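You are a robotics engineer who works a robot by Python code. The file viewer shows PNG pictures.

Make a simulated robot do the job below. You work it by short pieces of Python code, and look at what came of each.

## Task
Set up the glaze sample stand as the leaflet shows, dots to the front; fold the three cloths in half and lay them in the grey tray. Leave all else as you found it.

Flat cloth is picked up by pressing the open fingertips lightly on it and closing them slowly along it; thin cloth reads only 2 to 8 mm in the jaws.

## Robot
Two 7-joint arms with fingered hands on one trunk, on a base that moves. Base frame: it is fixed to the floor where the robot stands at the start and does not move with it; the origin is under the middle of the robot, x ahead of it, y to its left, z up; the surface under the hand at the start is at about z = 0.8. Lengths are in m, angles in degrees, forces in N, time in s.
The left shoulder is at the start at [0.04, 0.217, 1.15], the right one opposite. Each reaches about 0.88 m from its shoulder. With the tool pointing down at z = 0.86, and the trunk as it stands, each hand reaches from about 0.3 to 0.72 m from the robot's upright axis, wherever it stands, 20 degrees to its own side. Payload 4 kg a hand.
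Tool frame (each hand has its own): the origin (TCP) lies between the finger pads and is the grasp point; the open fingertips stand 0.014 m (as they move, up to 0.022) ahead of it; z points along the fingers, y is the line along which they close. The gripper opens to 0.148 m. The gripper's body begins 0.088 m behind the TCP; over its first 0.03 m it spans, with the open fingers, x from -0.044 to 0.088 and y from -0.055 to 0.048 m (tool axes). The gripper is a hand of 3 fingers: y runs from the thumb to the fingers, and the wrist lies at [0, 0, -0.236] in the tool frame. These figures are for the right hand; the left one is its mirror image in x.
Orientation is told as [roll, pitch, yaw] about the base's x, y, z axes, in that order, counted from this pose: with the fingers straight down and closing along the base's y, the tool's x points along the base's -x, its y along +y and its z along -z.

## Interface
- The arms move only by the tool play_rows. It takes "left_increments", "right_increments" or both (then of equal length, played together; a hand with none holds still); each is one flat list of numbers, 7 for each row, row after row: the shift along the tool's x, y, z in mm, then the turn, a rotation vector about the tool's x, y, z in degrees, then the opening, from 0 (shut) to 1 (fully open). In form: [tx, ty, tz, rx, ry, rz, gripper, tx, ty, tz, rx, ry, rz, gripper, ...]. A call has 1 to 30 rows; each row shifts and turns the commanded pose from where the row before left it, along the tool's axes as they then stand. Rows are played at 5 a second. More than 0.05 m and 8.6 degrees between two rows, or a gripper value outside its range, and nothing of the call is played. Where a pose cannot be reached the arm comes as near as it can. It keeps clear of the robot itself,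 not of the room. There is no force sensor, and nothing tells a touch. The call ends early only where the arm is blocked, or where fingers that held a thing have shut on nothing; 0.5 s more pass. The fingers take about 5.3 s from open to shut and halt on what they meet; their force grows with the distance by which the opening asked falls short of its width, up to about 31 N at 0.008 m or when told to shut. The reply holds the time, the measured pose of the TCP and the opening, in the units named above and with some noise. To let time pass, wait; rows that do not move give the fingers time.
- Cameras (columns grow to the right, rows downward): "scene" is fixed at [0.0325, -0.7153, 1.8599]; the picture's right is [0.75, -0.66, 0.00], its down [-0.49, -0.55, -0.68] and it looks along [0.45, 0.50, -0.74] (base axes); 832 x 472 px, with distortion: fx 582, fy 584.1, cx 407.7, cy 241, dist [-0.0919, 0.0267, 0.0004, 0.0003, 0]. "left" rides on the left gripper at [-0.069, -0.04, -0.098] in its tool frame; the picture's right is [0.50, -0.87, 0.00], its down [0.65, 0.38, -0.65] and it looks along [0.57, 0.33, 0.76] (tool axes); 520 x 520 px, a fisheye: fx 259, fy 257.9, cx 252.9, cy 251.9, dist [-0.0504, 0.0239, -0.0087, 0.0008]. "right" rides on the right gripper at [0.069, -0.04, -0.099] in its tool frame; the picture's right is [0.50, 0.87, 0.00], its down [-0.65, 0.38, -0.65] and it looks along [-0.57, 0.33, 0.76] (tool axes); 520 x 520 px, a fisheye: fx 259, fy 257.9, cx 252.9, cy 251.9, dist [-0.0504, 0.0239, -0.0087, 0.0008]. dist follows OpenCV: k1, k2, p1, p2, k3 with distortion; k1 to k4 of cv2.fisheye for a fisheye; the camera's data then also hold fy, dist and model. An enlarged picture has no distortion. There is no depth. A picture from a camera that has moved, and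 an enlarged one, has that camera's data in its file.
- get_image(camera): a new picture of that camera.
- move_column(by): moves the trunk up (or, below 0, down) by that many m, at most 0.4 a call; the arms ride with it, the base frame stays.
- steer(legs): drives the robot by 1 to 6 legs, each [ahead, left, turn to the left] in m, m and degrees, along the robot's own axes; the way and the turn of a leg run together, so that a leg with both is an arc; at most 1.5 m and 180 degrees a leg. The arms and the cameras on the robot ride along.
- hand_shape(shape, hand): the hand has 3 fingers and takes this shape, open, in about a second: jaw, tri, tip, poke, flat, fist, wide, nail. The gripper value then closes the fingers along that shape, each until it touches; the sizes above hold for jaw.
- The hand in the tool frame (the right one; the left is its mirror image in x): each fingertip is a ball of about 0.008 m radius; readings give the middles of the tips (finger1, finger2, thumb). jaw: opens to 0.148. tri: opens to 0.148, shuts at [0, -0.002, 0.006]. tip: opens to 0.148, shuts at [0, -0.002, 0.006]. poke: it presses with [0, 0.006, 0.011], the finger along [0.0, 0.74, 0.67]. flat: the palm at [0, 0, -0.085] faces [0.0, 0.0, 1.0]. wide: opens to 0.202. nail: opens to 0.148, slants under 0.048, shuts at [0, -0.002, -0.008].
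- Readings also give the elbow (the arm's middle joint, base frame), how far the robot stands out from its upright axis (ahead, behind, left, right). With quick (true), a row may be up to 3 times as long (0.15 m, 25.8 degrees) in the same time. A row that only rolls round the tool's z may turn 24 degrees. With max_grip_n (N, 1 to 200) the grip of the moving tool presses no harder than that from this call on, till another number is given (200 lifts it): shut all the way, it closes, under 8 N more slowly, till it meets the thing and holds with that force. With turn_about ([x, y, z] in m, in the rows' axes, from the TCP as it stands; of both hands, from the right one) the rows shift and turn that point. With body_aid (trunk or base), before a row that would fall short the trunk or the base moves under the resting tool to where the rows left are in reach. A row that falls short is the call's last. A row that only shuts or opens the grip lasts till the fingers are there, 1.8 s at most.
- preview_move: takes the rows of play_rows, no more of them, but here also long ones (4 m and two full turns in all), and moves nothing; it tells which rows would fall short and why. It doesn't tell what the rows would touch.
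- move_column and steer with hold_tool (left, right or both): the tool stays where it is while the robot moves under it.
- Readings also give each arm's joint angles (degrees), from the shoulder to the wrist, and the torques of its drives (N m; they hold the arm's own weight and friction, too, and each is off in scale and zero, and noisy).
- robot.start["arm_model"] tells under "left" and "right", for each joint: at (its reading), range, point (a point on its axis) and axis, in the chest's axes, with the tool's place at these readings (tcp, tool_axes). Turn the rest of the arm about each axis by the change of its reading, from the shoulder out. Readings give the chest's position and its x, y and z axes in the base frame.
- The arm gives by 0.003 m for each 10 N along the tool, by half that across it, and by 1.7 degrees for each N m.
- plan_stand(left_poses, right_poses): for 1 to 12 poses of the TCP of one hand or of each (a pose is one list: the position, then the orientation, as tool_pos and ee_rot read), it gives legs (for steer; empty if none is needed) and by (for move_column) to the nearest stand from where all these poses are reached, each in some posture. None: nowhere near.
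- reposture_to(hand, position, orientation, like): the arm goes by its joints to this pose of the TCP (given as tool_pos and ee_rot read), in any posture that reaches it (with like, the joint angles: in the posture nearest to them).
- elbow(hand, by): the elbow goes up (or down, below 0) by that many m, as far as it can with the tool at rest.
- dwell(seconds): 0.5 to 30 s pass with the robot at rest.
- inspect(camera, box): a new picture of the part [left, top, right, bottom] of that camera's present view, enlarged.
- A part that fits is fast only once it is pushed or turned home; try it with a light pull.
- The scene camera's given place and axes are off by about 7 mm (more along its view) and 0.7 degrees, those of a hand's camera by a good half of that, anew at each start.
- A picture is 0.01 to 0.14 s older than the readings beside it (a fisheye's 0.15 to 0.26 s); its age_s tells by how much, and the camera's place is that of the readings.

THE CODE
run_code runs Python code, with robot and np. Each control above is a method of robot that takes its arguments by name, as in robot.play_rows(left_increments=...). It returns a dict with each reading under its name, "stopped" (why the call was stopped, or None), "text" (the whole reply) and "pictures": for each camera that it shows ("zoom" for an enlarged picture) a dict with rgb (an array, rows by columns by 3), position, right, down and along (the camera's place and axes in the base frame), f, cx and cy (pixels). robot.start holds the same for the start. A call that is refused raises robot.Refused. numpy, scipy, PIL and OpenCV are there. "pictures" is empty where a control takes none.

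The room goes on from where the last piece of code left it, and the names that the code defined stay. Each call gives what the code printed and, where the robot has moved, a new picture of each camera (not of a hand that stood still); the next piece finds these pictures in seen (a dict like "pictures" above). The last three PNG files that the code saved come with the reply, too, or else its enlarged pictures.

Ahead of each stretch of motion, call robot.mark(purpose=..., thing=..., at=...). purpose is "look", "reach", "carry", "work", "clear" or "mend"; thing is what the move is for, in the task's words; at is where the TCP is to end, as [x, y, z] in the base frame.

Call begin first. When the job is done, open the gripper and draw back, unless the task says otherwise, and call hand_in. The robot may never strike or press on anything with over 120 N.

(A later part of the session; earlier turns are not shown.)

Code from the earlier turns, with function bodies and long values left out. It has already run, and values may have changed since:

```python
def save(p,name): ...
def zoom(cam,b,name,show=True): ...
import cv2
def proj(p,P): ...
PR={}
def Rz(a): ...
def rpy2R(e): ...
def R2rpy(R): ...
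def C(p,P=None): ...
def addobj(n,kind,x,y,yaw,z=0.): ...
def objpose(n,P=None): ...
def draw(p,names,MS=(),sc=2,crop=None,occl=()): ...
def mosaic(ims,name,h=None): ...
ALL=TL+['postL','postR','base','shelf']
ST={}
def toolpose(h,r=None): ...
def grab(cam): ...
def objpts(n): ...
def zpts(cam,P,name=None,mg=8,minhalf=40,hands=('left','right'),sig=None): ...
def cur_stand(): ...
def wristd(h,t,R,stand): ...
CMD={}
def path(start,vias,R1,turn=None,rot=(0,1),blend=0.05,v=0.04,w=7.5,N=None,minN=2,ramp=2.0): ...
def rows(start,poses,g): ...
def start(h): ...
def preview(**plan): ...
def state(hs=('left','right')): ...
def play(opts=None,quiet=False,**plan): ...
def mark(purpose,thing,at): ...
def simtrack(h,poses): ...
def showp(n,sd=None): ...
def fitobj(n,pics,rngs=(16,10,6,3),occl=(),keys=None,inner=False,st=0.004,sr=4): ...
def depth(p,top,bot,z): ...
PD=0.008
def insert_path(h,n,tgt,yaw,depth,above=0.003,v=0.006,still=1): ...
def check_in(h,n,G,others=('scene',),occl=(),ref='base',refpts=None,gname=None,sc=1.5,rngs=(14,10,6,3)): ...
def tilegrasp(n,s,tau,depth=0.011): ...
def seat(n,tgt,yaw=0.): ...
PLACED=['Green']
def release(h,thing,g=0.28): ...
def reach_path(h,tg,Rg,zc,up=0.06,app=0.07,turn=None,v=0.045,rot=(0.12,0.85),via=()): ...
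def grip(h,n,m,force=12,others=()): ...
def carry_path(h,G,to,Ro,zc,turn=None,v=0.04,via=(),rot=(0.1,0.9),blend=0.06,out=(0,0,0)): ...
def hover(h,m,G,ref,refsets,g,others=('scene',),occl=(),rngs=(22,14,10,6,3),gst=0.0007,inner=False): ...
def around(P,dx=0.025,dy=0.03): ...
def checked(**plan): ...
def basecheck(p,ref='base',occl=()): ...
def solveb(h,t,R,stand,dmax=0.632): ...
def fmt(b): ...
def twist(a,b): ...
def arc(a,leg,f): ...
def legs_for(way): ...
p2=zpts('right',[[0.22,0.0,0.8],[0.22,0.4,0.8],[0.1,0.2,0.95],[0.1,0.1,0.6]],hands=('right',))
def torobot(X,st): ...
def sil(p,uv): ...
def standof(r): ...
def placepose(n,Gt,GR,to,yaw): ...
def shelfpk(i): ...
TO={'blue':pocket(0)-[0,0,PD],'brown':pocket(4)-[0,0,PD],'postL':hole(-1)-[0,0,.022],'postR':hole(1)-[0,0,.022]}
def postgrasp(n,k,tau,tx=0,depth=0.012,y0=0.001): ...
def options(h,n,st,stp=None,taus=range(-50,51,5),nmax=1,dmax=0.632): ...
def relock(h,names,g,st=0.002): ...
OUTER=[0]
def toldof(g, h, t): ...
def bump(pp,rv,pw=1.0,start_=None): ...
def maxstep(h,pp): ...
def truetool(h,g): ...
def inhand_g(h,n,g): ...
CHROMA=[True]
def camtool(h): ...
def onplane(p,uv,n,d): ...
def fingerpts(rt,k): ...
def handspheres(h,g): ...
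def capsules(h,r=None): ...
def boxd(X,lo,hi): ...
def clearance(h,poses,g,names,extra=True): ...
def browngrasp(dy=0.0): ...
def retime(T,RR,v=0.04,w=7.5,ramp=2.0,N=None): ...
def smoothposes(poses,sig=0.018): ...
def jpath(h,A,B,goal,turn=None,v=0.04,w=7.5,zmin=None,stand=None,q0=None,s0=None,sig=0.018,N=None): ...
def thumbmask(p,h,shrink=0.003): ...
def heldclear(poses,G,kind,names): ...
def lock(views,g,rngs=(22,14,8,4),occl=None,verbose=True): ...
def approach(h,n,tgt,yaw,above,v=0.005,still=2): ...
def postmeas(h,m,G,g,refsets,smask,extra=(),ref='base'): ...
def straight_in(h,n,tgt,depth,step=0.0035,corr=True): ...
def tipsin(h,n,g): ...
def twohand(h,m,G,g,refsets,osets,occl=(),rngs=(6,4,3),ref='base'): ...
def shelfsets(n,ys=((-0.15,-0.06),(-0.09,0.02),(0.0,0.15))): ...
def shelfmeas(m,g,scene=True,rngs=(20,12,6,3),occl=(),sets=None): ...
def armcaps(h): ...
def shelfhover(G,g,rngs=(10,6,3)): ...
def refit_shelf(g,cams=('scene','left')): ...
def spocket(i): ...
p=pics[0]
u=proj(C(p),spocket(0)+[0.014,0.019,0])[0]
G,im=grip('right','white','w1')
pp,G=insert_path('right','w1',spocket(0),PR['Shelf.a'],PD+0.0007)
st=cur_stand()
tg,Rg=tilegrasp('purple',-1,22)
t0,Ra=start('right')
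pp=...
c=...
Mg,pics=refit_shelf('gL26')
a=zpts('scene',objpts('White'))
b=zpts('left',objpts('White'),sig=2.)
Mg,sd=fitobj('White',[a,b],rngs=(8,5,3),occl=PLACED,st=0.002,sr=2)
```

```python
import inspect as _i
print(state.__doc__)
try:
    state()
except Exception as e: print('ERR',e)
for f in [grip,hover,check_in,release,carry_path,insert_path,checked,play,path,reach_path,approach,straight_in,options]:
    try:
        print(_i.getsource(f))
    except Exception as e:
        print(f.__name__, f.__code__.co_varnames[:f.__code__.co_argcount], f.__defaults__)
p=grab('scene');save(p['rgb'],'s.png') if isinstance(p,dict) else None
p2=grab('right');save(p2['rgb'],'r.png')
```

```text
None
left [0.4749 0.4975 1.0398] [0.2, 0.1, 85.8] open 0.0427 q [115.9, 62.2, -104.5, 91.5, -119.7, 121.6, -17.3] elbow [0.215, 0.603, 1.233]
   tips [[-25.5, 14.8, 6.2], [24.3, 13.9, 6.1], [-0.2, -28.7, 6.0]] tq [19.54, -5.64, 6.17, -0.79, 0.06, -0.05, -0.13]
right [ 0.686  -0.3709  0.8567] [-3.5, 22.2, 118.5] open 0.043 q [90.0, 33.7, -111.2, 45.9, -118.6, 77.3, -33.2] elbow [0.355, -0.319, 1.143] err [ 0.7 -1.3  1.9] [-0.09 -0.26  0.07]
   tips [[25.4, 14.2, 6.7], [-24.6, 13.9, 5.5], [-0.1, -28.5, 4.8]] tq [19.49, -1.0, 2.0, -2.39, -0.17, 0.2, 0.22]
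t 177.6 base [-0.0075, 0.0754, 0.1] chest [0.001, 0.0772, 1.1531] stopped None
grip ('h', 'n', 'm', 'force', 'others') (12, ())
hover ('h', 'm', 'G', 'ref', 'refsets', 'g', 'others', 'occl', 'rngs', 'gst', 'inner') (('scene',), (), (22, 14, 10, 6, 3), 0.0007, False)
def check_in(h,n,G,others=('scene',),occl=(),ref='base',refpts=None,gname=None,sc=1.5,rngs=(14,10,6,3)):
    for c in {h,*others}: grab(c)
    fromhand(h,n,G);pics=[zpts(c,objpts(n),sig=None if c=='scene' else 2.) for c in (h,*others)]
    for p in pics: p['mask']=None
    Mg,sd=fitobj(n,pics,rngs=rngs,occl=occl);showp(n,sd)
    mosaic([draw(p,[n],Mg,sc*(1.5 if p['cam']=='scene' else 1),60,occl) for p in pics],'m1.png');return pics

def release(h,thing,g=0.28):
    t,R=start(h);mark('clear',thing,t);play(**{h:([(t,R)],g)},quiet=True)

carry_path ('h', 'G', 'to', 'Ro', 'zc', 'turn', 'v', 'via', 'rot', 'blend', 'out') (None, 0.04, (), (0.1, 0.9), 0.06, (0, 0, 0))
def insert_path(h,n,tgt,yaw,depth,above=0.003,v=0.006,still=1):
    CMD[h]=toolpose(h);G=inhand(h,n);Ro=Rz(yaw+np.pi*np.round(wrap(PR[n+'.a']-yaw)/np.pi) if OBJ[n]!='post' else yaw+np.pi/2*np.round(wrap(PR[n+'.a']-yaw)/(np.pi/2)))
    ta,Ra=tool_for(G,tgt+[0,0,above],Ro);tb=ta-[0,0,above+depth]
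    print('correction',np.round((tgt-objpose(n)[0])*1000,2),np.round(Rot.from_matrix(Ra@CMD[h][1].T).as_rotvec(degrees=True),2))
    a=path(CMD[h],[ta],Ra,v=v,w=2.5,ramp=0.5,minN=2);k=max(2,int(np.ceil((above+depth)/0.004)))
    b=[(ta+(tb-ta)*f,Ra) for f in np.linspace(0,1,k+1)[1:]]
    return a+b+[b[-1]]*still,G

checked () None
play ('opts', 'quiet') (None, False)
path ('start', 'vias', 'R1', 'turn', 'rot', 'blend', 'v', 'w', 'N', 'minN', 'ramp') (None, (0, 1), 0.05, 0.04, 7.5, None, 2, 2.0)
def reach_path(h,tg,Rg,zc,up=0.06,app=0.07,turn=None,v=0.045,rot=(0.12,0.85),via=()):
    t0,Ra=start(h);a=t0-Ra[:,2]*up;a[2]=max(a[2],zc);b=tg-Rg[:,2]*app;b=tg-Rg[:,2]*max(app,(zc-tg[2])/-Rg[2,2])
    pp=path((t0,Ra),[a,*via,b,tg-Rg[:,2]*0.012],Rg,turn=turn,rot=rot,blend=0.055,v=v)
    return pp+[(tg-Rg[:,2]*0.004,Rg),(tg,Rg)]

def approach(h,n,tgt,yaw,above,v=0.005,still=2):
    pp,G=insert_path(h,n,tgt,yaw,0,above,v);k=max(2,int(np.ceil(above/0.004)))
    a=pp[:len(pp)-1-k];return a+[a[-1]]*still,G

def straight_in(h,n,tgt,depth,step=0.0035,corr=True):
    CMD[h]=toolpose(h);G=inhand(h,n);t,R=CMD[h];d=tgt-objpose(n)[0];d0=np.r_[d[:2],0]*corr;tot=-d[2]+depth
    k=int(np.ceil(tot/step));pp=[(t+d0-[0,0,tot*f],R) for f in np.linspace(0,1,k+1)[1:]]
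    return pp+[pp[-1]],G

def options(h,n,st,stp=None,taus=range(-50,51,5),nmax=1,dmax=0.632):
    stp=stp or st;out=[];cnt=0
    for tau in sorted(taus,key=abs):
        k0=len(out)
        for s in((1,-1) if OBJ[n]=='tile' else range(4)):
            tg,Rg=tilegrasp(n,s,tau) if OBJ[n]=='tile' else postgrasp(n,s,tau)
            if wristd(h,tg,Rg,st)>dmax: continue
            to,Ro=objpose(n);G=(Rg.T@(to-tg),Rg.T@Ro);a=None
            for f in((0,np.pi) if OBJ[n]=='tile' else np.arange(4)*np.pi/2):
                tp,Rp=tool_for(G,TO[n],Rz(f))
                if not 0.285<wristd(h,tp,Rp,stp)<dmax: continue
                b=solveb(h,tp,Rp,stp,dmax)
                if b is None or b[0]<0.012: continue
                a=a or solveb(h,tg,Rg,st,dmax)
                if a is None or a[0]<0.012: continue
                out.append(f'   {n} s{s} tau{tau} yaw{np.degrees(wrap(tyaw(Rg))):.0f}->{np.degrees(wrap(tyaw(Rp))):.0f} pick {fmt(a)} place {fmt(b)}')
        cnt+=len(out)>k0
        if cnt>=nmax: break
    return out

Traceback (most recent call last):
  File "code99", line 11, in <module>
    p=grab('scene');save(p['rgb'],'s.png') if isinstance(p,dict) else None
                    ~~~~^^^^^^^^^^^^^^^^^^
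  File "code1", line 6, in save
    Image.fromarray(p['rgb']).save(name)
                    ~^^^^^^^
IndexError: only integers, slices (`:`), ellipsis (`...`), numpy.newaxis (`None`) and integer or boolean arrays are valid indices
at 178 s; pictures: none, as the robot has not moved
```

```python
p=grab('scene');save(p,'s.png')
p2=grab('right');save(p2,'r.png')
p3=grab('left');save(p3,'l.png')
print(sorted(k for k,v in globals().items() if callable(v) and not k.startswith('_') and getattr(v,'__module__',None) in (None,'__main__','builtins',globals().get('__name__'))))
print({k:round(float(v),4) for k,v in PR.items() if k.split('.')[0] in ('Purple','Shelf','White','Black','Orange')})
print(CHROMA,OUTER,PLACED,ALL)
```

```text
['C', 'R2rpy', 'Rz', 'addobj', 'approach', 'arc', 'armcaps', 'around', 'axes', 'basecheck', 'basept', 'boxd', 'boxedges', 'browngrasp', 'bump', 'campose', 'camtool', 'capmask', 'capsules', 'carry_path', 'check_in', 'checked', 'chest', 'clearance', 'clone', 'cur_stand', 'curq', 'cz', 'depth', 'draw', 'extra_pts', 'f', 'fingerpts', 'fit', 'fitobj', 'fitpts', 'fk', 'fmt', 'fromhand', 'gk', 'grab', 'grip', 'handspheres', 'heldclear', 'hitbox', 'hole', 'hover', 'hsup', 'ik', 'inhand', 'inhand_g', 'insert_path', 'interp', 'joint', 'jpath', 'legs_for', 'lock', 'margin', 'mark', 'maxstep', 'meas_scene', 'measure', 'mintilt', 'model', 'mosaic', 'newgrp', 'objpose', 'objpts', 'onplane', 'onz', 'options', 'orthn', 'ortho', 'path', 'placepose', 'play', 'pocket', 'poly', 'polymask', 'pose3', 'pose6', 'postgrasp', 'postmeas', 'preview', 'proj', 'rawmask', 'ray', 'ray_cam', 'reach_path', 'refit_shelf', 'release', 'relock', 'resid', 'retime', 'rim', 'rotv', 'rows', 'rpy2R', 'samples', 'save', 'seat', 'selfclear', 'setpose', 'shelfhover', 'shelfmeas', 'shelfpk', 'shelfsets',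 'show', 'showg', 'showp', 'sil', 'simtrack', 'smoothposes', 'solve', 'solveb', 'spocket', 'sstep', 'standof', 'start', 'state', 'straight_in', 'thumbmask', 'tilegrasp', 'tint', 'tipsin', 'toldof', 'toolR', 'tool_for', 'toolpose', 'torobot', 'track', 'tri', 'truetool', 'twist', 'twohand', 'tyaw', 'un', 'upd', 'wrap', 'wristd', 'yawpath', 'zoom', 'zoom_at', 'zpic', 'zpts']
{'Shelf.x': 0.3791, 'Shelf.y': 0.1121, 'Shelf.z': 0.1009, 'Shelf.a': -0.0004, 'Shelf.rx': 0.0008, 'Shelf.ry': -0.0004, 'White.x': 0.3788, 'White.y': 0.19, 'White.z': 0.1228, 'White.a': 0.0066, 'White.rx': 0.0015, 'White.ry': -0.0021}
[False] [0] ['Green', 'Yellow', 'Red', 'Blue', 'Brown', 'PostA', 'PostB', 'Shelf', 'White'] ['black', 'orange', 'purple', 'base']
at 178 s; pictures: s.png, r.png, l.png
```

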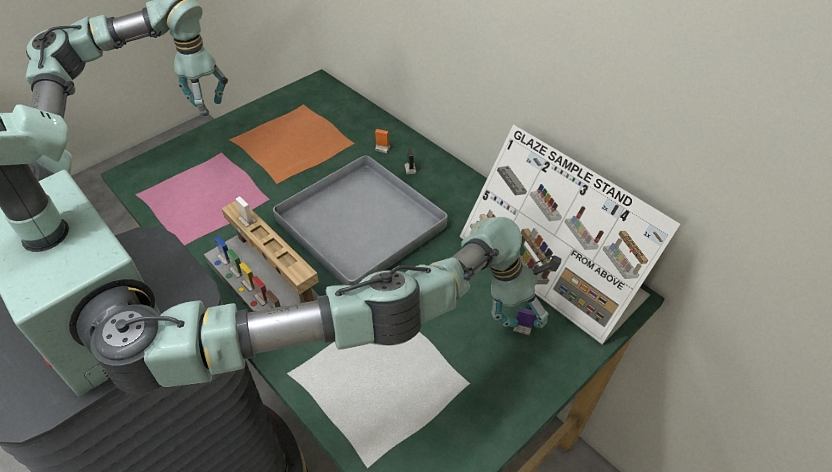

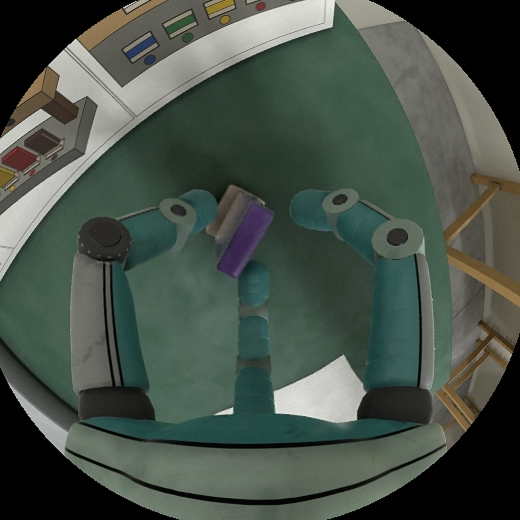

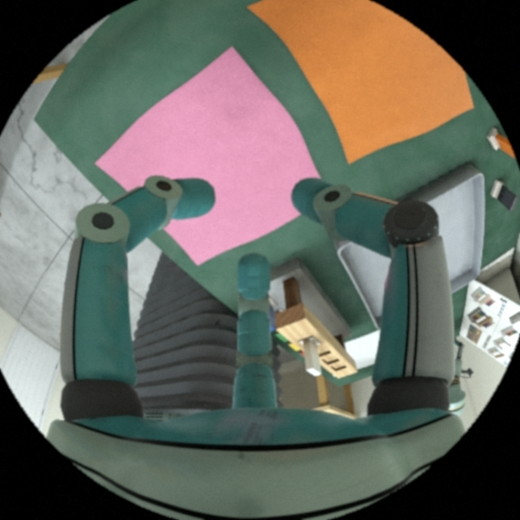

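```python
CHROMA[0]=True;OUTER[0]=0.3
mark('reach','purple glaze sample',toolpose('right')[0])
G,im=grip('right','purple','u1')
print(G)
try:
    mosaic(im if isinstance(im,list) else [im],'m1.png')
except Exception as e: print('mos',e,type(im))
state()
```

```text
right [ 0.685  -0.3705  0.8562] [-3.5, 22.2, 118.4] open 0.015 q [90.0, 34.0, -111.3, 46.6, -118.8, 77.4, -32.7] elbow [0.354, -0.321, 1.143] err [-1.   0.4 -0.5] [ 0.  -0.  -0.1]
   tips [[7.0, 5.6, 3.3], [-6.1, 6.0, 2.4], [-0.1, -17.4, 5.0]] tq [20.02, -0.94, 2.91, -2.21, -0.25, 0.24, 0.2]
t 180.6 base [-0.0075, 0.0754, 0.1] chest [0.001, 0.0772, 1.1531] stopped None
u1@z323:177/0.11
purple: [ 690.35 -366.71  801.13] yaw 28.50 tilt 0.00 0.00
u1: [ 688.98 -366.35  802.28] yaw 27.69 tilt -1.82 0.48 sd 0.15 0.11 0.55 0.34 0.18 0.23
G [-22.   -2.5  49.5]
(array([-0.022 , -0.0025,  0.0495]), array([[ 0.0034, -0.9347,  0.3554],
       [-0.9963, -0.0338, -0.0794],
       [ 0.0862, -0.3538, -0.9313]]))
left [0.4749 0.4974 1.0398] [0.2, 0.1, 85.8] open 0.0427 q [115.9, 62.2, -104.5, 91.5, -119.7, 121.6, -17.3] elbow [0.215, 0.603, 1.233]
   tips [[-25.5, 14.8, 6.2], [24.3, 13.9, 6.1], [-0.2, -28.7, 6.0]] tq [19.85, -5.11, 6.78, -0.77, 0.08, -0.02, -0.17]
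right [ 0.685  -0.3705  0.8562] [-3.5, 22.2, 118.4] open 0.015 q [90.0, 34.0, -111.3, 46.6, -118.8, 77.4, -32.7] elbow [0.354, -0.321, 1.143] err [-1.   0.4 -0.5] [ 0.  -0.  -0.1]
   tips [[7.0, 5.6, 3.3], [-6.1, 6.0, 2.4], [-0.1, -17.4, 5.0]] tq [20.02, -0.94, 2.91, -2.21, -0.25, 0.24, 0.2]
t 180.6 base [-0.0075, 0.0754, 0.1] chest [0.001, 0.0772, 1.1531] stopped None
at 181 s; pictures: scene, right, m1.png
```

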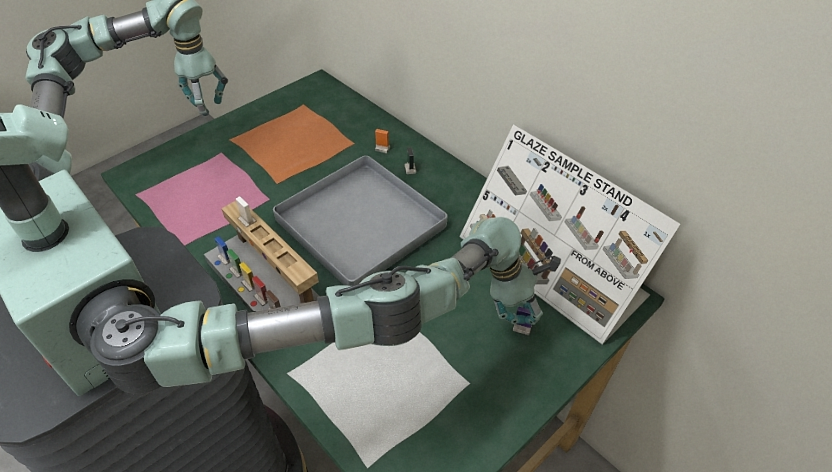

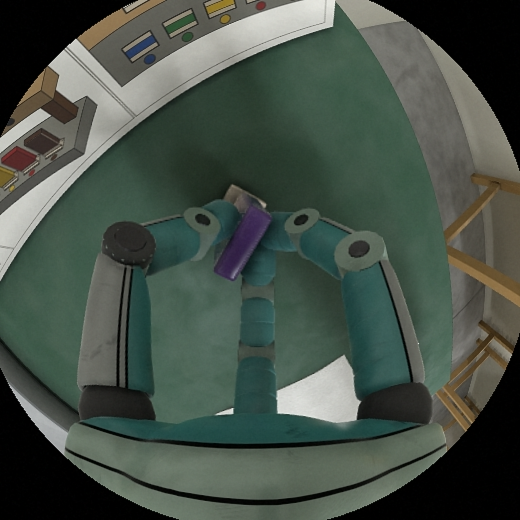

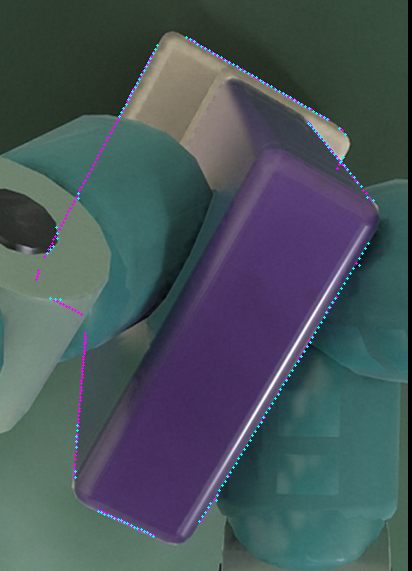

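```python
CMD['right']=toolpose('right')
pp=carry_path('right',G,spocket(2)+[0,0,0.011],Rz(PR['Shelf.a']),1.035,out=(-0.03,0,0))
print(len(pp),maxstep(pp) if True else '')
for t,R in pp[::2]+[pp[-1]]: print(np.round(t,3),np.round(R2rpy(R),1),round(wristd('right',t,R,cur_stand()),3))
print(clearance('right',pp,0.1,PLACED))
print(heldclear(pp,G,'tile',PLACED))
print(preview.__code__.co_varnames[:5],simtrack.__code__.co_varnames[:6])
print(preview(right=(pp,0)))
```

```text
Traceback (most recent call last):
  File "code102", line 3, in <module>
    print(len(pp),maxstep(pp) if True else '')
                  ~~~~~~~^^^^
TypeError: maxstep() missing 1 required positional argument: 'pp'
at 181 s; pictures: none, as the robot has not moved
```

```python
print(len(pp),maxstep('right',pp))
for t,R in pp[::2]+[pp[-1]]: print(np.round(t,3),np.round(R2rpy(R),1),round(wristd('right',t,R,cur_stand()),3))
print(clearance('right',pp,0.1,PLACED))
print(heldclear(pp,G,'tile',PLACED))
print(checked(right=(pp,0)))
print(simtrack('right',pp))
```

```text
23 (np.float64(39.72939850652159), np.float64(2.4016123854610676))
[ 0.683 -0.37   0.866] [ -3.5  22.2 118.4] 0.618
[ 0.672 -0.37   0.935] [ -3.5  22.2 118.2] 0.603
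[ 0.655 -0.364  1.011] [ -3.6  22.1 115.4] 0.592
[ 0.614 -0.305  1.035] [ -3.8  21.9 111.4] 0.548
[ 0.572 -0.237  1.035] [ -4.1  21.6 106.7] 0.506
[ 0.53  -0.17   1.036] [ -4.3  21.4 101.8] 0.473
[ 0.488 -0.103  1.036] [-4.5 21.2 97.2] 0.451
[ 0.446 -0.035  1.036] [-4.7 21.  93.2] 0.441
[0.404 0.032 1.036] [-4.9 20.8 90.4] 0.443
[0.373 0.082 1.01 ] [-4.9 20.8 90.2] 0.446
[0.372 0.083 0.997] [-4.9 20.8 90.2] 0.444
[0.372 0.083 0.996] [-4.9 20.8 90.2] 0.444
[0.372 0.083 0.996] [-4.9 20.8 90.2] 0.444
{}
{'Shelf': 11}
sim right: margin 21 selfclear 0.090 err 0.0000 q [ 116.   -2. -105.  105. -105.  110.   63.]
preview 23 rows: every row is in reach
right fingertips at the last pose, as now bent (base frame): [[0.368, 0.076, 0.994], [0.367, 0.088, 0.991], [0.39, 0.082, 0.993]]
None
sim right: margin 21 selfclear 0.090 err 0.0000 q [ 116.   -2. -105.  105. -105.  110.   63.]
None
at 181 s; pictures: scene
```

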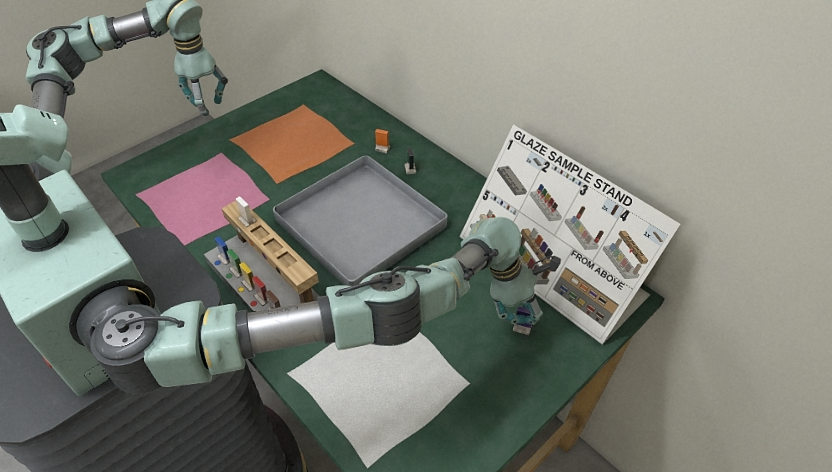

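```python
mark('carry','purple glaze sample',pp[-1][0]-[0,0,0.019])
play(right=(pp,0))
out=hover('right','u1',G,'Shelf',[around(spocket(3)),around(spocket(1)),around(spocket(2))],'gR27',('left',))
print(type(out))
```

```text
right [0.3737 0.0832 0.9967] [-4.9, 20.8, 90.2] open 0.015 q [107.1, 0.0, -95.7, 106.0, -119.9, 126.5, 58.0] elbow [0.385, -0.11, 1.259] err [1.4 0.3 0.5] [ 0.02 -0.02  0.03]
   tips [[7.0, 5.6, 3.3], [-6.1, 6.0, 2.4], [-0.1, -17.4, 5.0]] tq [14.89, 0.72, 4.24, -1.49, 0.15, 0.65, 0.03]
t 186.0 base [-0.0075, 0.0754, 0.1] chest [0.0004, 0.0792, 1.1538] stopped None
Shelf@z326:204/0.36 Shelf@z327:146/0.27 Shelf@z328:135/0.29 Shelf@z329:117/0.37
gR27 [-0.95  0.6   0.05] [-0.04 -0.11 -0.03]
Shelf@z330:151/0.33
gR27left [-0.26 -0.65  0.07] [ 0.05 -0.03  0.05]
u1@z329:169/0.11
u1: [379.47  86.85 942.88] yaw -0.05 tilt -0.01 -0.04
u1@z329:167/0.11 u1@z330:98/0.32
u1: [379.52  86.85 942.81] yaw -0.18 tilt -0.02 -0.10 sd 0.14 0.11 0.30 0.32 0.19 0.15
<class 'tuple'>
at 186 s; pictures: scene, right, m1.png
```

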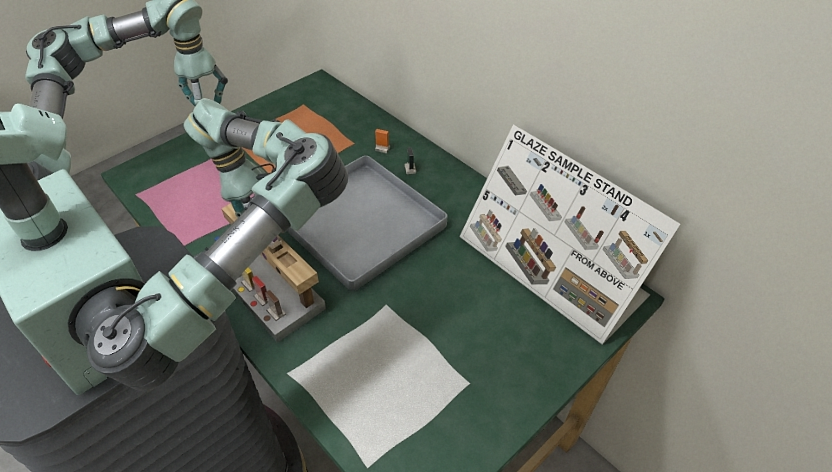

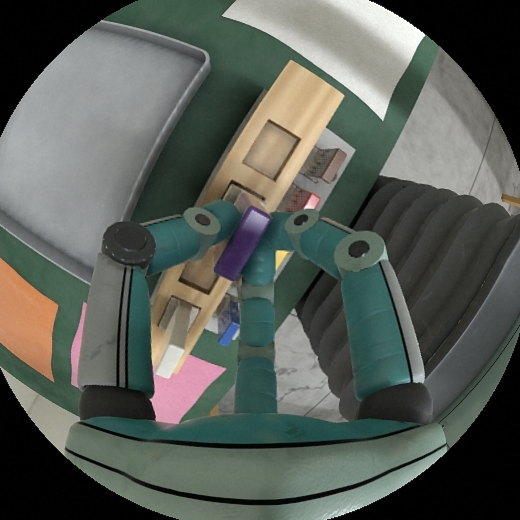

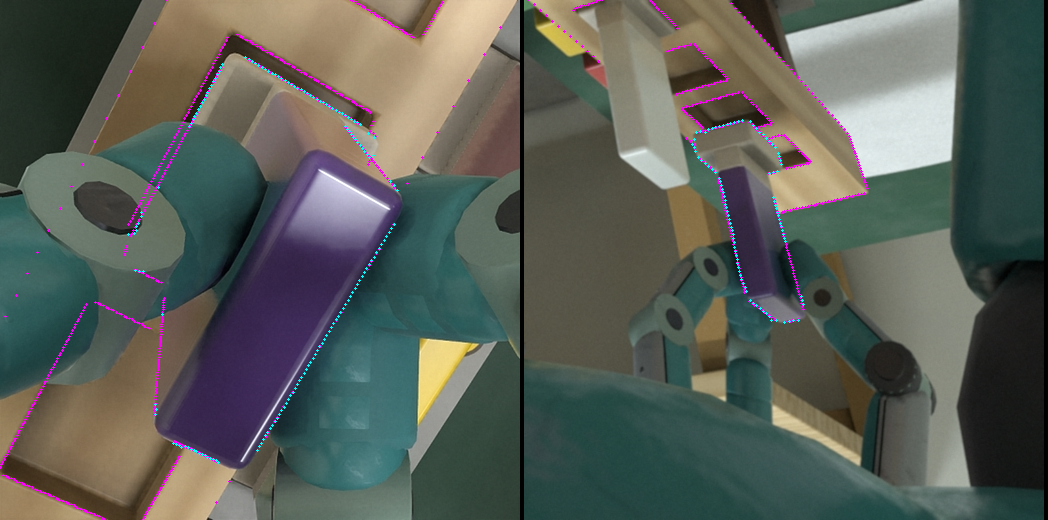

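```python
zoom('scene',[540,240,630,335],'z1.png')
print(spocket(2))
pp,G=insert_path('right','u1',spocket(2),PR['Shelf.a'],PD+0.0007)
checked(right=(pp,0))
mark('carry','purple glaze sample',pp[-1][0])
play(right=(pp,0))
pics=check_in('right','u1',G,('left',))
```

```text
z1.png 4.93 times; it has an f, cx and cy of its own (474, 832, 3)
[0.3789 0.086  0.9315]
correction [ -0.62  -0.81 -11.35] [0.02 0.1  0.16]
sim right: margin 22 selfclear 0.089 err 0.0000 q [ 111.   -1. -105.  106. -110.  112.   64.]
preview 6 rows: every row is in reach
right fingertips at the last pose, as now bent (base frame): [[0.367, 0.075, 0.974], [0.367, 0.087, 0.971], [0.39, 0.081, 0.973]]
right [0.3729 0.0822 0.9779] [-4.9, 20.8, 90.2] open 0.015 q [104.4, 0.0, -96.2, 106.8, -122.5, 126.6, 59.1] elbow [0.39, -0.11, 1.242] err [-0.3 -0.2  1.2] [-0.02 -0.1  -0.16]
   tips [[7.0, 5.6, 3.3], [-6.1, 6.0, 2.4], [-0.1, -17.4, 5.0]] tq [13.63, 0.63, 3.81, -1.97, 0.08, 0.57, 0.11]
t 187.3 base [-0.0075, 0.0754, 0.1] chest [0.0003, 0.0792, 1.153] stopped None
u1@z333:185/0.31 u1@z334:85/1.27
u1: [378.68  86.11 924.57] yaw -0.38 tilt 0.82 0.70 sd 0.15 0.12 0.36 0.30 0.20 0.17
at 187 s; pictures: scene, right, z1.png.png, m1.png
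```

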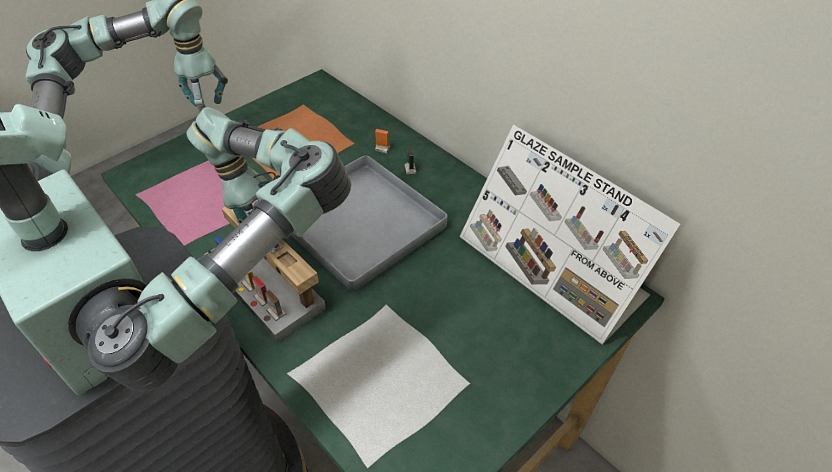

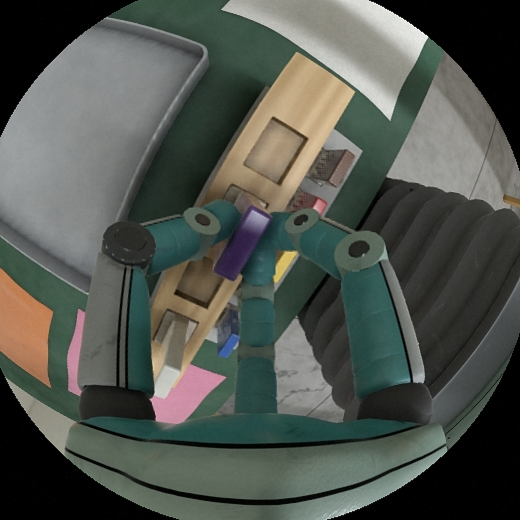

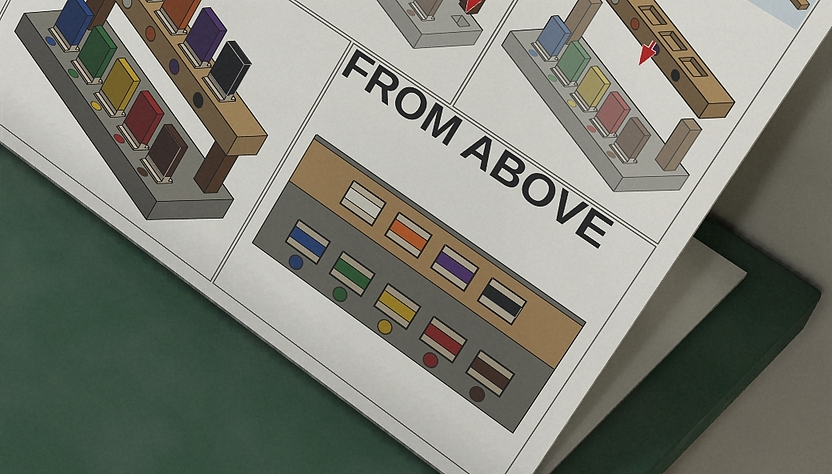

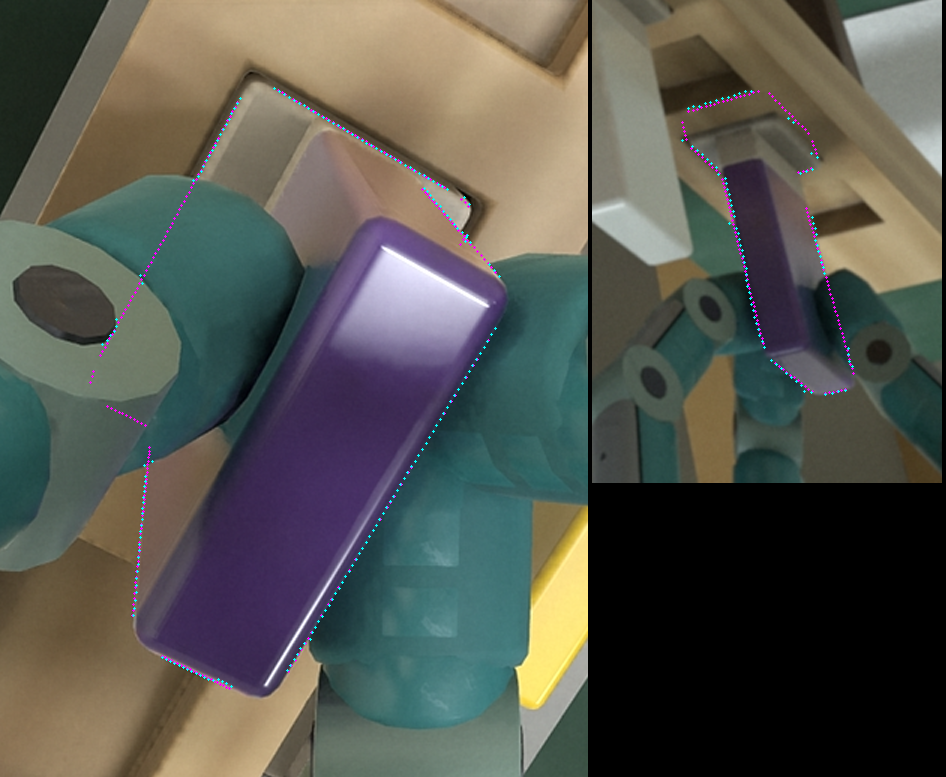

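```python
release('right','purple glaze sample',0.28)
addobj('Purple','tile',*spocket(2)[:2],0.0) 
seat('Purple',spocket(2));print(objpose('Purple')[0],objpose('White')[0])
PLACED.append('Purple')
t0,R0=start('right')
pp=path((t0,R0),[t0-R0[:,2]*0.045,np.array([0.375,0.05,1.075])],rpy2R([0,0,90]),rot=(0.3,1),blend=0.03,v=0.04)
pp=pp+[pp[-1]]
print(clearance('right',pp,0.28,PLACED));checked(right=(pp,0.28))
```

```text
[0.3789 0.086  0.9315] [0.3788 0.19   0.9239]
{'Purple': 7, 'Shelf': 31, 'White': 33}
sim right: margin 14 selfclear 0.091 err 0.0000 q [ 125.   21.  -97.  130. -109.   90.  -10.]
preview 16 rows: every row is in reach
right fingertips at the last pose, as now bent (base frame): [[0.399, 0.037, 1.077], [0.354, 0.036, 1.059], [0.375, 0.08, 1.072]]
at 189 s; pictures: scene, right
```

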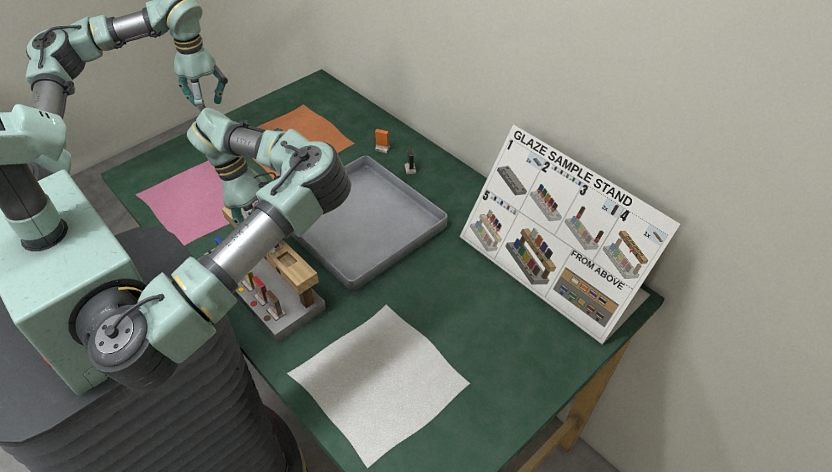

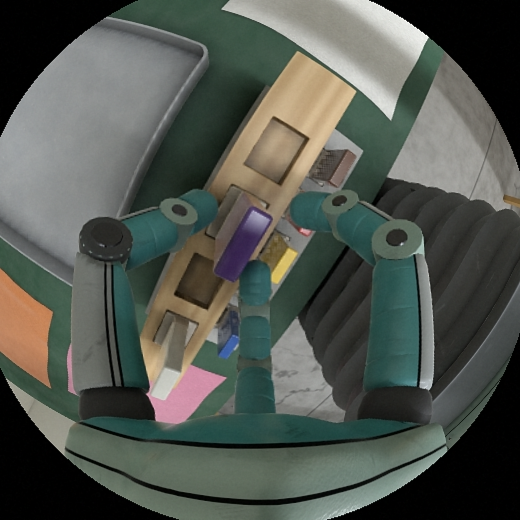

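```python
seat('Purple',spocket(2)-[0,0,PD]);print(objpose('Purple')[0])
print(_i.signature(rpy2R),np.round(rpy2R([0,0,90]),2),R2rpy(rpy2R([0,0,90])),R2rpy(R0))
for t,R in pp[::3]+[pp[-1]]: print(np.round(t,3),np.round(R2rpy(R),1))
print(robot.preview_move(right_increments=list(np.ravel(rows((t0,R0),pp,0.28))))['text'])
```

```text
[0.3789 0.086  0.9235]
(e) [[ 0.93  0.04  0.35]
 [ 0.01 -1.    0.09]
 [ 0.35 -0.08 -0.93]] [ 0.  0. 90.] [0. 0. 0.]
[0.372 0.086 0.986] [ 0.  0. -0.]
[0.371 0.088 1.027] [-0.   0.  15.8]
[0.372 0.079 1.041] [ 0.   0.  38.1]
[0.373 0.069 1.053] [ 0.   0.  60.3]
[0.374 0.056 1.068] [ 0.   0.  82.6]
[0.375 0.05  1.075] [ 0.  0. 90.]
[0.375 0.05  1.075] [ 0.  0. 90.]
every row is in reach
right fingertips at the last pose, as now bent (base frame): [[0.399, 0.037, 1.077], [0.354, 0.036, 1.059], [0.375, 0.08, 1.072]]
at 189 s; pictures: scene
```

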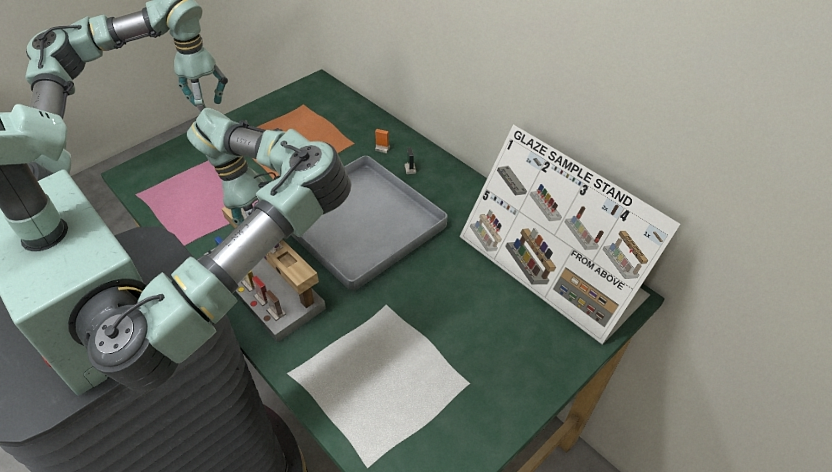

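```python
R0=np.diag([-1.,1.,-1.])
import types
def usedglobals():
    s=set()
    def walk(c):
        import dis
        for ins in dis.get_instructions(c):
            if ins.opname in('LOAD_GLOBAL','LOAD_NAME'): s.add(ins.argval)
        for k in c.co_consts:
            if isinstance(k,types.CodeType): walk(k)
    for k,v in list(globals().items()):
        if isinstance(v,types.FunctionType) and v.__globals__ is globals(): walk(v.__code__)
    return sorted(n for n in s if n in globals() and not callable(globals()[n]) and not isinstance(globals()[n],types.ModuleType))
print(usedglobals())
print(R2rpy(start('right')[1]),R2rpy(toolpose('right')[1]))
ta,Ra=start('right')
pp=path((ta,Ra),[ta-Ra[:,2]*0.045,np.array([0.375,0.05,1.075])],rpy2R([0,0,90]),rot=(0.3,1),blend=0.03,v=0.04)
pp=pp+[pp[-1]]
for t,R in pp: print(np.round(t,3),np.round(R2rpy(R),1))
print(clearance('right',pp,0.28,PLACED));checked(right=(pp,0.28))
```

```text
['ALL', 'ARM', 'CAMP', 'CHROMA', 'CMD', 'CNT', 'DIMS', 'FILLED', 'GR', 'GRPS', 'K6', 'OBJ', 'OUTER', 'PLACED', 'PR', 'PRI', 'R0', 'RAW', 'S0', 'ST', 'STAND', 'TG', 'TL', 'TO', 'TOP', 'Z', 'pts', 'robot', 'rough', 'st']
[-4.7971 20.7823 90.3941] [-4.9 20.8 90.2]
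[0.372 0.086 0.985] [-4.8 20.8 90.4]
[0.371 0.091 1.013] [-4.7 20.3 90.4]
[0.371 0.082 1.037] [-3.  13.5 90.5]
[0.373 0.068 1.054] [-1.4  6.7 90.3]
[0.374 0.056 1.068] [-0.3  1.6 90.1]
[0.375 0.05  1.075] [ 0.  0. 90.]
[0.375 0.05  1.075] [ 0.  0. 90.]
{'Purple': 7, 'Shelf': 30, 'White': 33}
sim right: margin 22 selfclear 0.091 err 0.0000 q [ 115.   19.  -90.  111. -100.  109.   57.]
preview 7 rows: every row is in reach
right fingertips at the last pose, as now bent (base frame): [[0.36, 0.026, 1.069], [0.359, 0.075, 1.069], [0.403, 0.05, 1.069]]
at 189 s; pictures: scene
```

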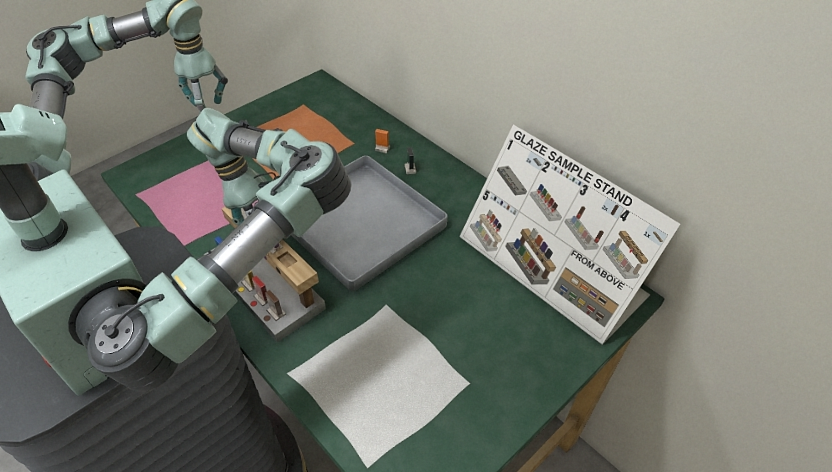

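```python
mark('clear','purple glaze sample',pp[-1][0])
play(right=(pp,0.28))
for c in('scene','left','right'): grab(c)
pics=[zpts(c,objpts('Purple'),sig=None if c=='scene' else 2.) for c in ('right','left','scene')]
for p in pics: p['mask']=None
mosaic([draw(p,['Purple'],(),1.5,60) for p in pics],'m1.png')
for stn in [(-0.005,0.33,-80),(-0.005,0.34,-80),(-0.005,0.35,-80),(-0.005,0.35,-85),(-0.005,0.36,-75),(-0.005,0.35,-75),(-0.005,0.35,-70),(-0.005,0.36,-90)]:
    print(stn)
    for n in('black','orange'):
        for l in options('left',n,(*stn,0.0) if len(cur_stand())==4 else stn,nmax=2): print(l)
print(cur_stand(),TO['black'],TO['orange'],spocket(3),spocket(1))
```

```text
right [0.3744 0.0499 1.0748] [-0.1, -0.1, 89.9] open 0.0427 q [106.1, 18.2, -78.3, 112.4, -112.2, 122.9, 55.0] elbow [0.376, -0.226, 1.258] err [-0.6 -0.1 -0.2] [ 0.1 -0.1 -0.1]
   tips [[25.2, 14.1, 5.8], [-25.2, 15.4, 6.1], [0.0, -29.2, 6.5]] tq [14.33, -0.99, 4.25, -2.58, 0.22, 0.35, 0.02]
t 190.4 base [-0.0075, 0.0754, 0.1] chest [0.0002, 0.0782, 1.1529] stopped None
(-0.005, 0.33, -80)
   black s-1 tau-15 yaw55->89 pick 0.086 d0.63 [81, 77, -97, 36, -121, 92, -20] place 0.063 d0.39 [111, 59, -107, 119, -113, 122, 96]
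   black s-1 tau-15 yaw55->-91 pick 0.086 d0.63 [81, 77, -97, 36, -121, 92, -20] place 0.017 d0.30 [91, 81, -79, 137, -122, 103, -76]
   black s-1 tau-20 yaw55->89 pick 0.095 d0.63 [82, 77, -100, 40, -126, 93, -16] place 0.073 d0.40 [112, 56, -111, 115, -111, 124, 92]
   orange s-1 tau10 yaw119->-89 pick 0.112 d0.62 [71, 98, -96, 47, -88, 75, 32] place 0.016 d0.30 [101, 81, -89, 138, -115, 126, -86]
   orange s-1 tau15 yaw120->-89 pick 0.113 d0.61 [76, 102, -101, 52, -85, 69, 34] place 0.024 d0.32 [105, 78, -95, 134, -114, 128, -87]
(-0.005, 0.34, -80)
   black s-1 tau-20 yaw55->89 pick 0.088 d0.63 [83, 75, -101, 37, -125, 93, -17] place 0.079 d0.41 [112, 55, -111, 113, -111, 123, 91]
   black s-1 tau-20 yaw55->-91 pick 0.088 d0.63 [83, 75, -101, 37, -125, 93, -17] place 0.012 d0.29 [87, 82, -75, 139, -124, 98, -73]
   black s-1 tau-25 yaw55->89 pick 0.088 d0.63 [84, 74, -105, 40, -129, 93, -13] place 0.082 d0.43 [112, 52, -114, 109, -109, 126, 88]
   orange s-1 tau5 yaw119->-90 pick 0.095 d0.63 [68, 93, -91, 40, -95, 83, 29] place 0.012 d0.29 [98, 82, -84, 139, -115, 123, -84]
   orange s-1 tau10 yaw119->-89 pick 0.111 d0.62 [70, 97, -95, 47, -89, 76, 33] place 0.020 d0.31 [102, 79, -91, 136, -115, 125, -85]
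(-0.005, 0.35, -80)
   black s-1 tau-25 yaw55->89 pick 0.087 d0.63 [84, 72, -105, 37, -128, 93, -13] place 0.081 d0.44 [112, 51, -115, 106, -109, 125, 87]
   black s-1 tau-30 yaw54->88 pick 0.083 d0.63 [85, 71, -109, 38, -131, 94, -10] place 0.073 d0.46 [112, 48, -118, 102, -107, 128, 82]
   orange s-1 tau5 yaw119->-90 pick 0.094 d0.63 [68, 92, -90, 40, -96, 84, 30] place 0.016 d0.30 [99, 81, -86, 137, -116, 122, -84]
   orange s-1 tau10 yaw119->-89 pick 0.111 d0.62 [70, 96, -94, 46, -90, 76, 34] place 0.024 d0.32 [103, 78, -92, 134, -114, 125, -85]
(-0.005, 0.35, -85)
   black s-1 tau-15 yaw55->89 pick 0.084 d0.63 [78, 82, -95, 35, -120, 92, -21] place 0.064 d0.39 [112, 64, -108, 118, -116, 124, 94]
   black s-1 tau-15 yaw55->-91 pick 0.084 d0.63 [78, 82, -95, 35, -120, 92, -21] place 0.017 d0.30 [87, 85, -74, 137, -122, 104, -76]
   black s-1 tau-20 yaw55->89 pick 0.092 d0.63 [79, 81, -98, 39, -125, 92, -16] place 0.074 d0.41 [112, 62, -111, 115, -113, 126, 91]
   orange s-1 tau10 yaw119->-89 pick 0.109 d0.62 [78, 103, -104, 46, -87, 75, 32] place 0.017 d0.30 [95, 86, -82, 137, -117, 129, -87]
   orange s-1 tau15 yaw120->-89 pick 0.101 d0.61 [84, 107, -106, 51, -88, 71, 34] place 0.025 d0.32 [100, 83, -89, 134, -116, 132, -89]
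(-0.005, 0.36, -75)
   orange s-1 tau5 yaw119->-90 pick 0.087 d0.63 [75, 84, -89, 37, -105, 88, 30] place 0.029 d0.32 [104, 72, -94, 133, -114, 117, -83]
   orange s-1 tau10 yaw119->-89 pick 0.107 d0.62 [71, 88, -88, 45, -99, 80, 36] place 0.037 d0.34 [107, 69, -98, 129, -112, 119, -85]
(-0.005, 0.35, -75)
   orange s-1 tau5 yaw119->-90 pick 0.090 d0.63 [74, 85, -89, 38, -105, 88, 30] place 0.024 d0.32 [104, 73, -93, 134, -114, 118, -83]
   orange s-1 tau10 yaw119->-89 pick 0.108 d0.62 [70, 89, -88, 45, -98, 80, 35] place 0.033 d0.33 [106, 70, -97, 131, -112, 120, -85]
(-0.005, 0.35, -70)
   orange s-1 tau10 yaw119->-89 pick 0.102 d0.62 [75, 82, -88, 43, -104, 83, 35] place 0.042 d0.35 [107, 63, -100, 127, -110, 116, -85]
   orange s-1 tau15 yaw120->-89 pick 0.118 d0.61 [72, 86, -86, 49, -98, 75, 39] place 0.051 d0.36 [109, 60, -103, 124, -108, 118, -87]
(-0.005, 0.36, -90)
   black s-1 tau-15 yaw55->89 pick 0.084 d0.63 [72, 87, -93, 36, -115, 90, -21] place 0.060 d0.38 [112, 71, -107, 120, -119, 128, 93]
   black s-1 tau-15 yaw55->-91 pick 0.084 d0.63 [72, 87, -93, 36, -115, 90, -21] place 0.015 d0.30 [80, 92, -68, 138, -121, 103, -76]
   black s-1 tau-20 yaw55->89 pick 0.093 d0.63 [73, 87, -94, 39, -122, 91, -16] place 0.069 d0.40 [113, 68, -111, 116, -117, 130, 90]
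   orange s-1 tau10 yaw119->-89 pick 0.097 d0.62 [86, 108, -108, 45, -92, 78, 30] place 0.014 d0.30 [80, 93, -66, 138, -116, 129, -88]
   orange s-1 tau15 yaw120->-89 pick 0.087 d0.61 [90, 112, -108, 50, -93, 74, 32] place 0.022 d0.31 [87, 90, -75, 135, -118, 135, -90]
(np.float64(-0.004899999974500001), np.float64(0.07820050999999746), np.float64(-0.005729577932209639), np.float64(0.0037000000000000366)) [0.3792 0.0341 0.9207] [0.3793 0.1381 0.9207] [0.3789 0.034  0.9314] [0.3789 0.138  0.9315]
at 190 s; pictures: scene, right, m1.png
```

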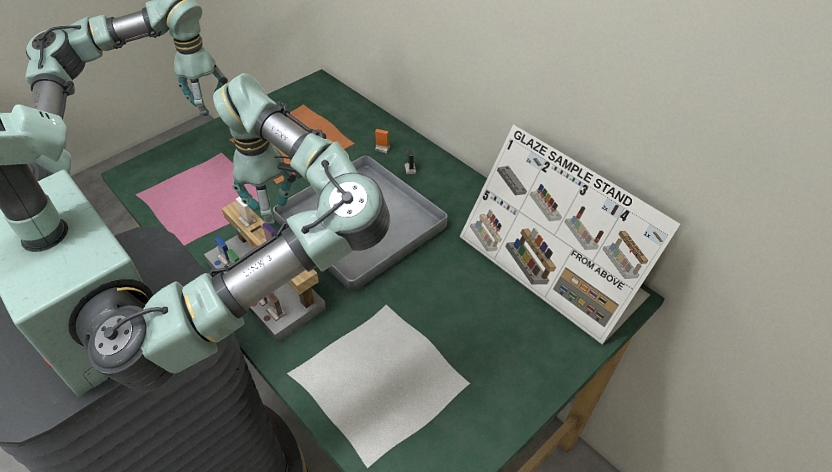

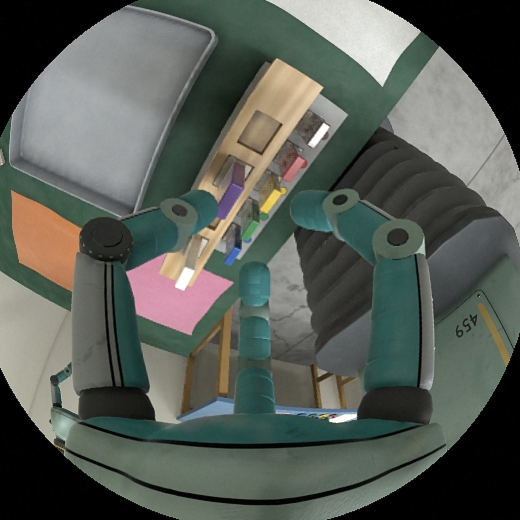

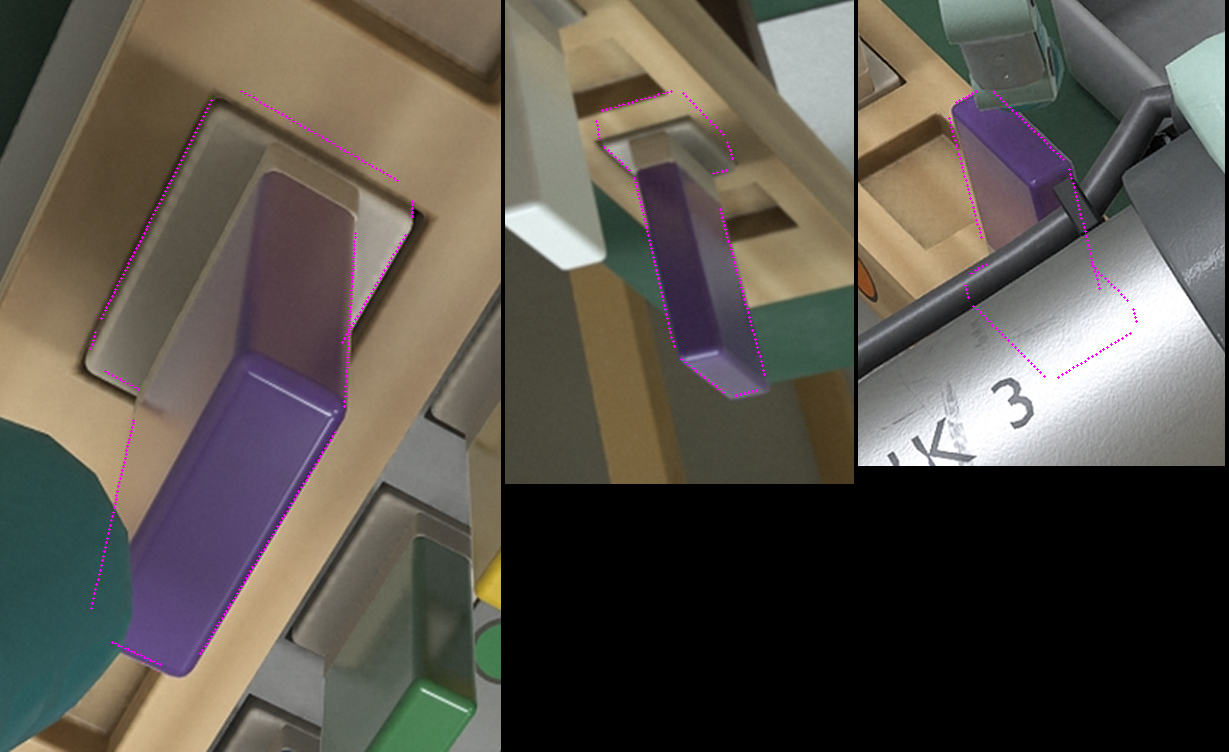

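```python
print(globals().get('L'))
print(ST['text'] if isinstance(ST,dict) and 'text' in ST else type(ST))
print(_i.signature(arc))
way=[cur_stand()[:3],(-0.065,0.205,-40),(-0.004,0.342,-81)]
L=legs_for(way);print(L)
def sim_legs(s,L,n=10):
    x,y,a=s[0],s[1],np.radians(s[2]);out=[]
    for dx,dy,da in L:
        da=np.radians(da)
        for k in range(n):
            am=a+da/n/2
            x+=(dx*np.cos(am)-dy*np.sin(am))/n;y+=(dx*np.sin(am)+dy*np.cos(am))/n;a+=da/n
            out.append((x,y,np.degrees(a)))
    return out
for o in sim_legs(cur_stand(),L): print(np.round(o,3))
```

```text
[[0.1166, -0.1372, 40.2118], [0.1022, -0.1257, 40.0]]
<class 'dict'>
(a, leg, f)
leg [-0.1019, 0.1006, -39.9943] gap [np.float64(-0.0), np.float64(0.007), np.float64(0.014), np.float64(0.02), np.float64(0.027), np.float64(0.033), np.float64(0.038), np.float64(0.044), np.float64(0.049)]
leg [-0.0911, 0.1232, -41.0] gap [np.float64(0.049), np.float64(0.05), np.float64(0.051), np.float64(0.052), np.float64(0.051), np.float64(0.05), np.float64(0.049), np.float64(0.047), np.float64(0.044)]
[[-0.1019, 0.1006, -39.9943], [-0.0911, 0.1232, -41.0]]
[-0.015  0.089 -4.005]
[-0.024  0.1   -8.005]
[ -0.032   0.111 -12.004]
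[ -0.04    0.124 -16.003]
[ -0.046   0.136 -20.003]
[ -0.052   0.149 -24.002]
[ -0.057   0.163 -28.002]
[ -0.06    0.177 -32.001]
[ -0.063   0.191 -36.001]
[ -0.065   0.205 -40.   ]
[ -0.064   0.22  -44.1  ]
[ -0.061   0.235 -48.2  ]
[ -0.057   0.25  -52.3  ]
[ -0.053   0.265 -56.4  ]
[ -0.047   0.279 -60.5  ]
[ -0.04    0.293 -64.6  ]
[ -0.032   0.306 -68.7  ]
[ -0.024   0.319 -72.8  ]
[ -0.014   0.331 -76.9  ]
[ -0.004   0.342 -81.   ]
at 190 s; pictures: none, as the robot has not moved
```

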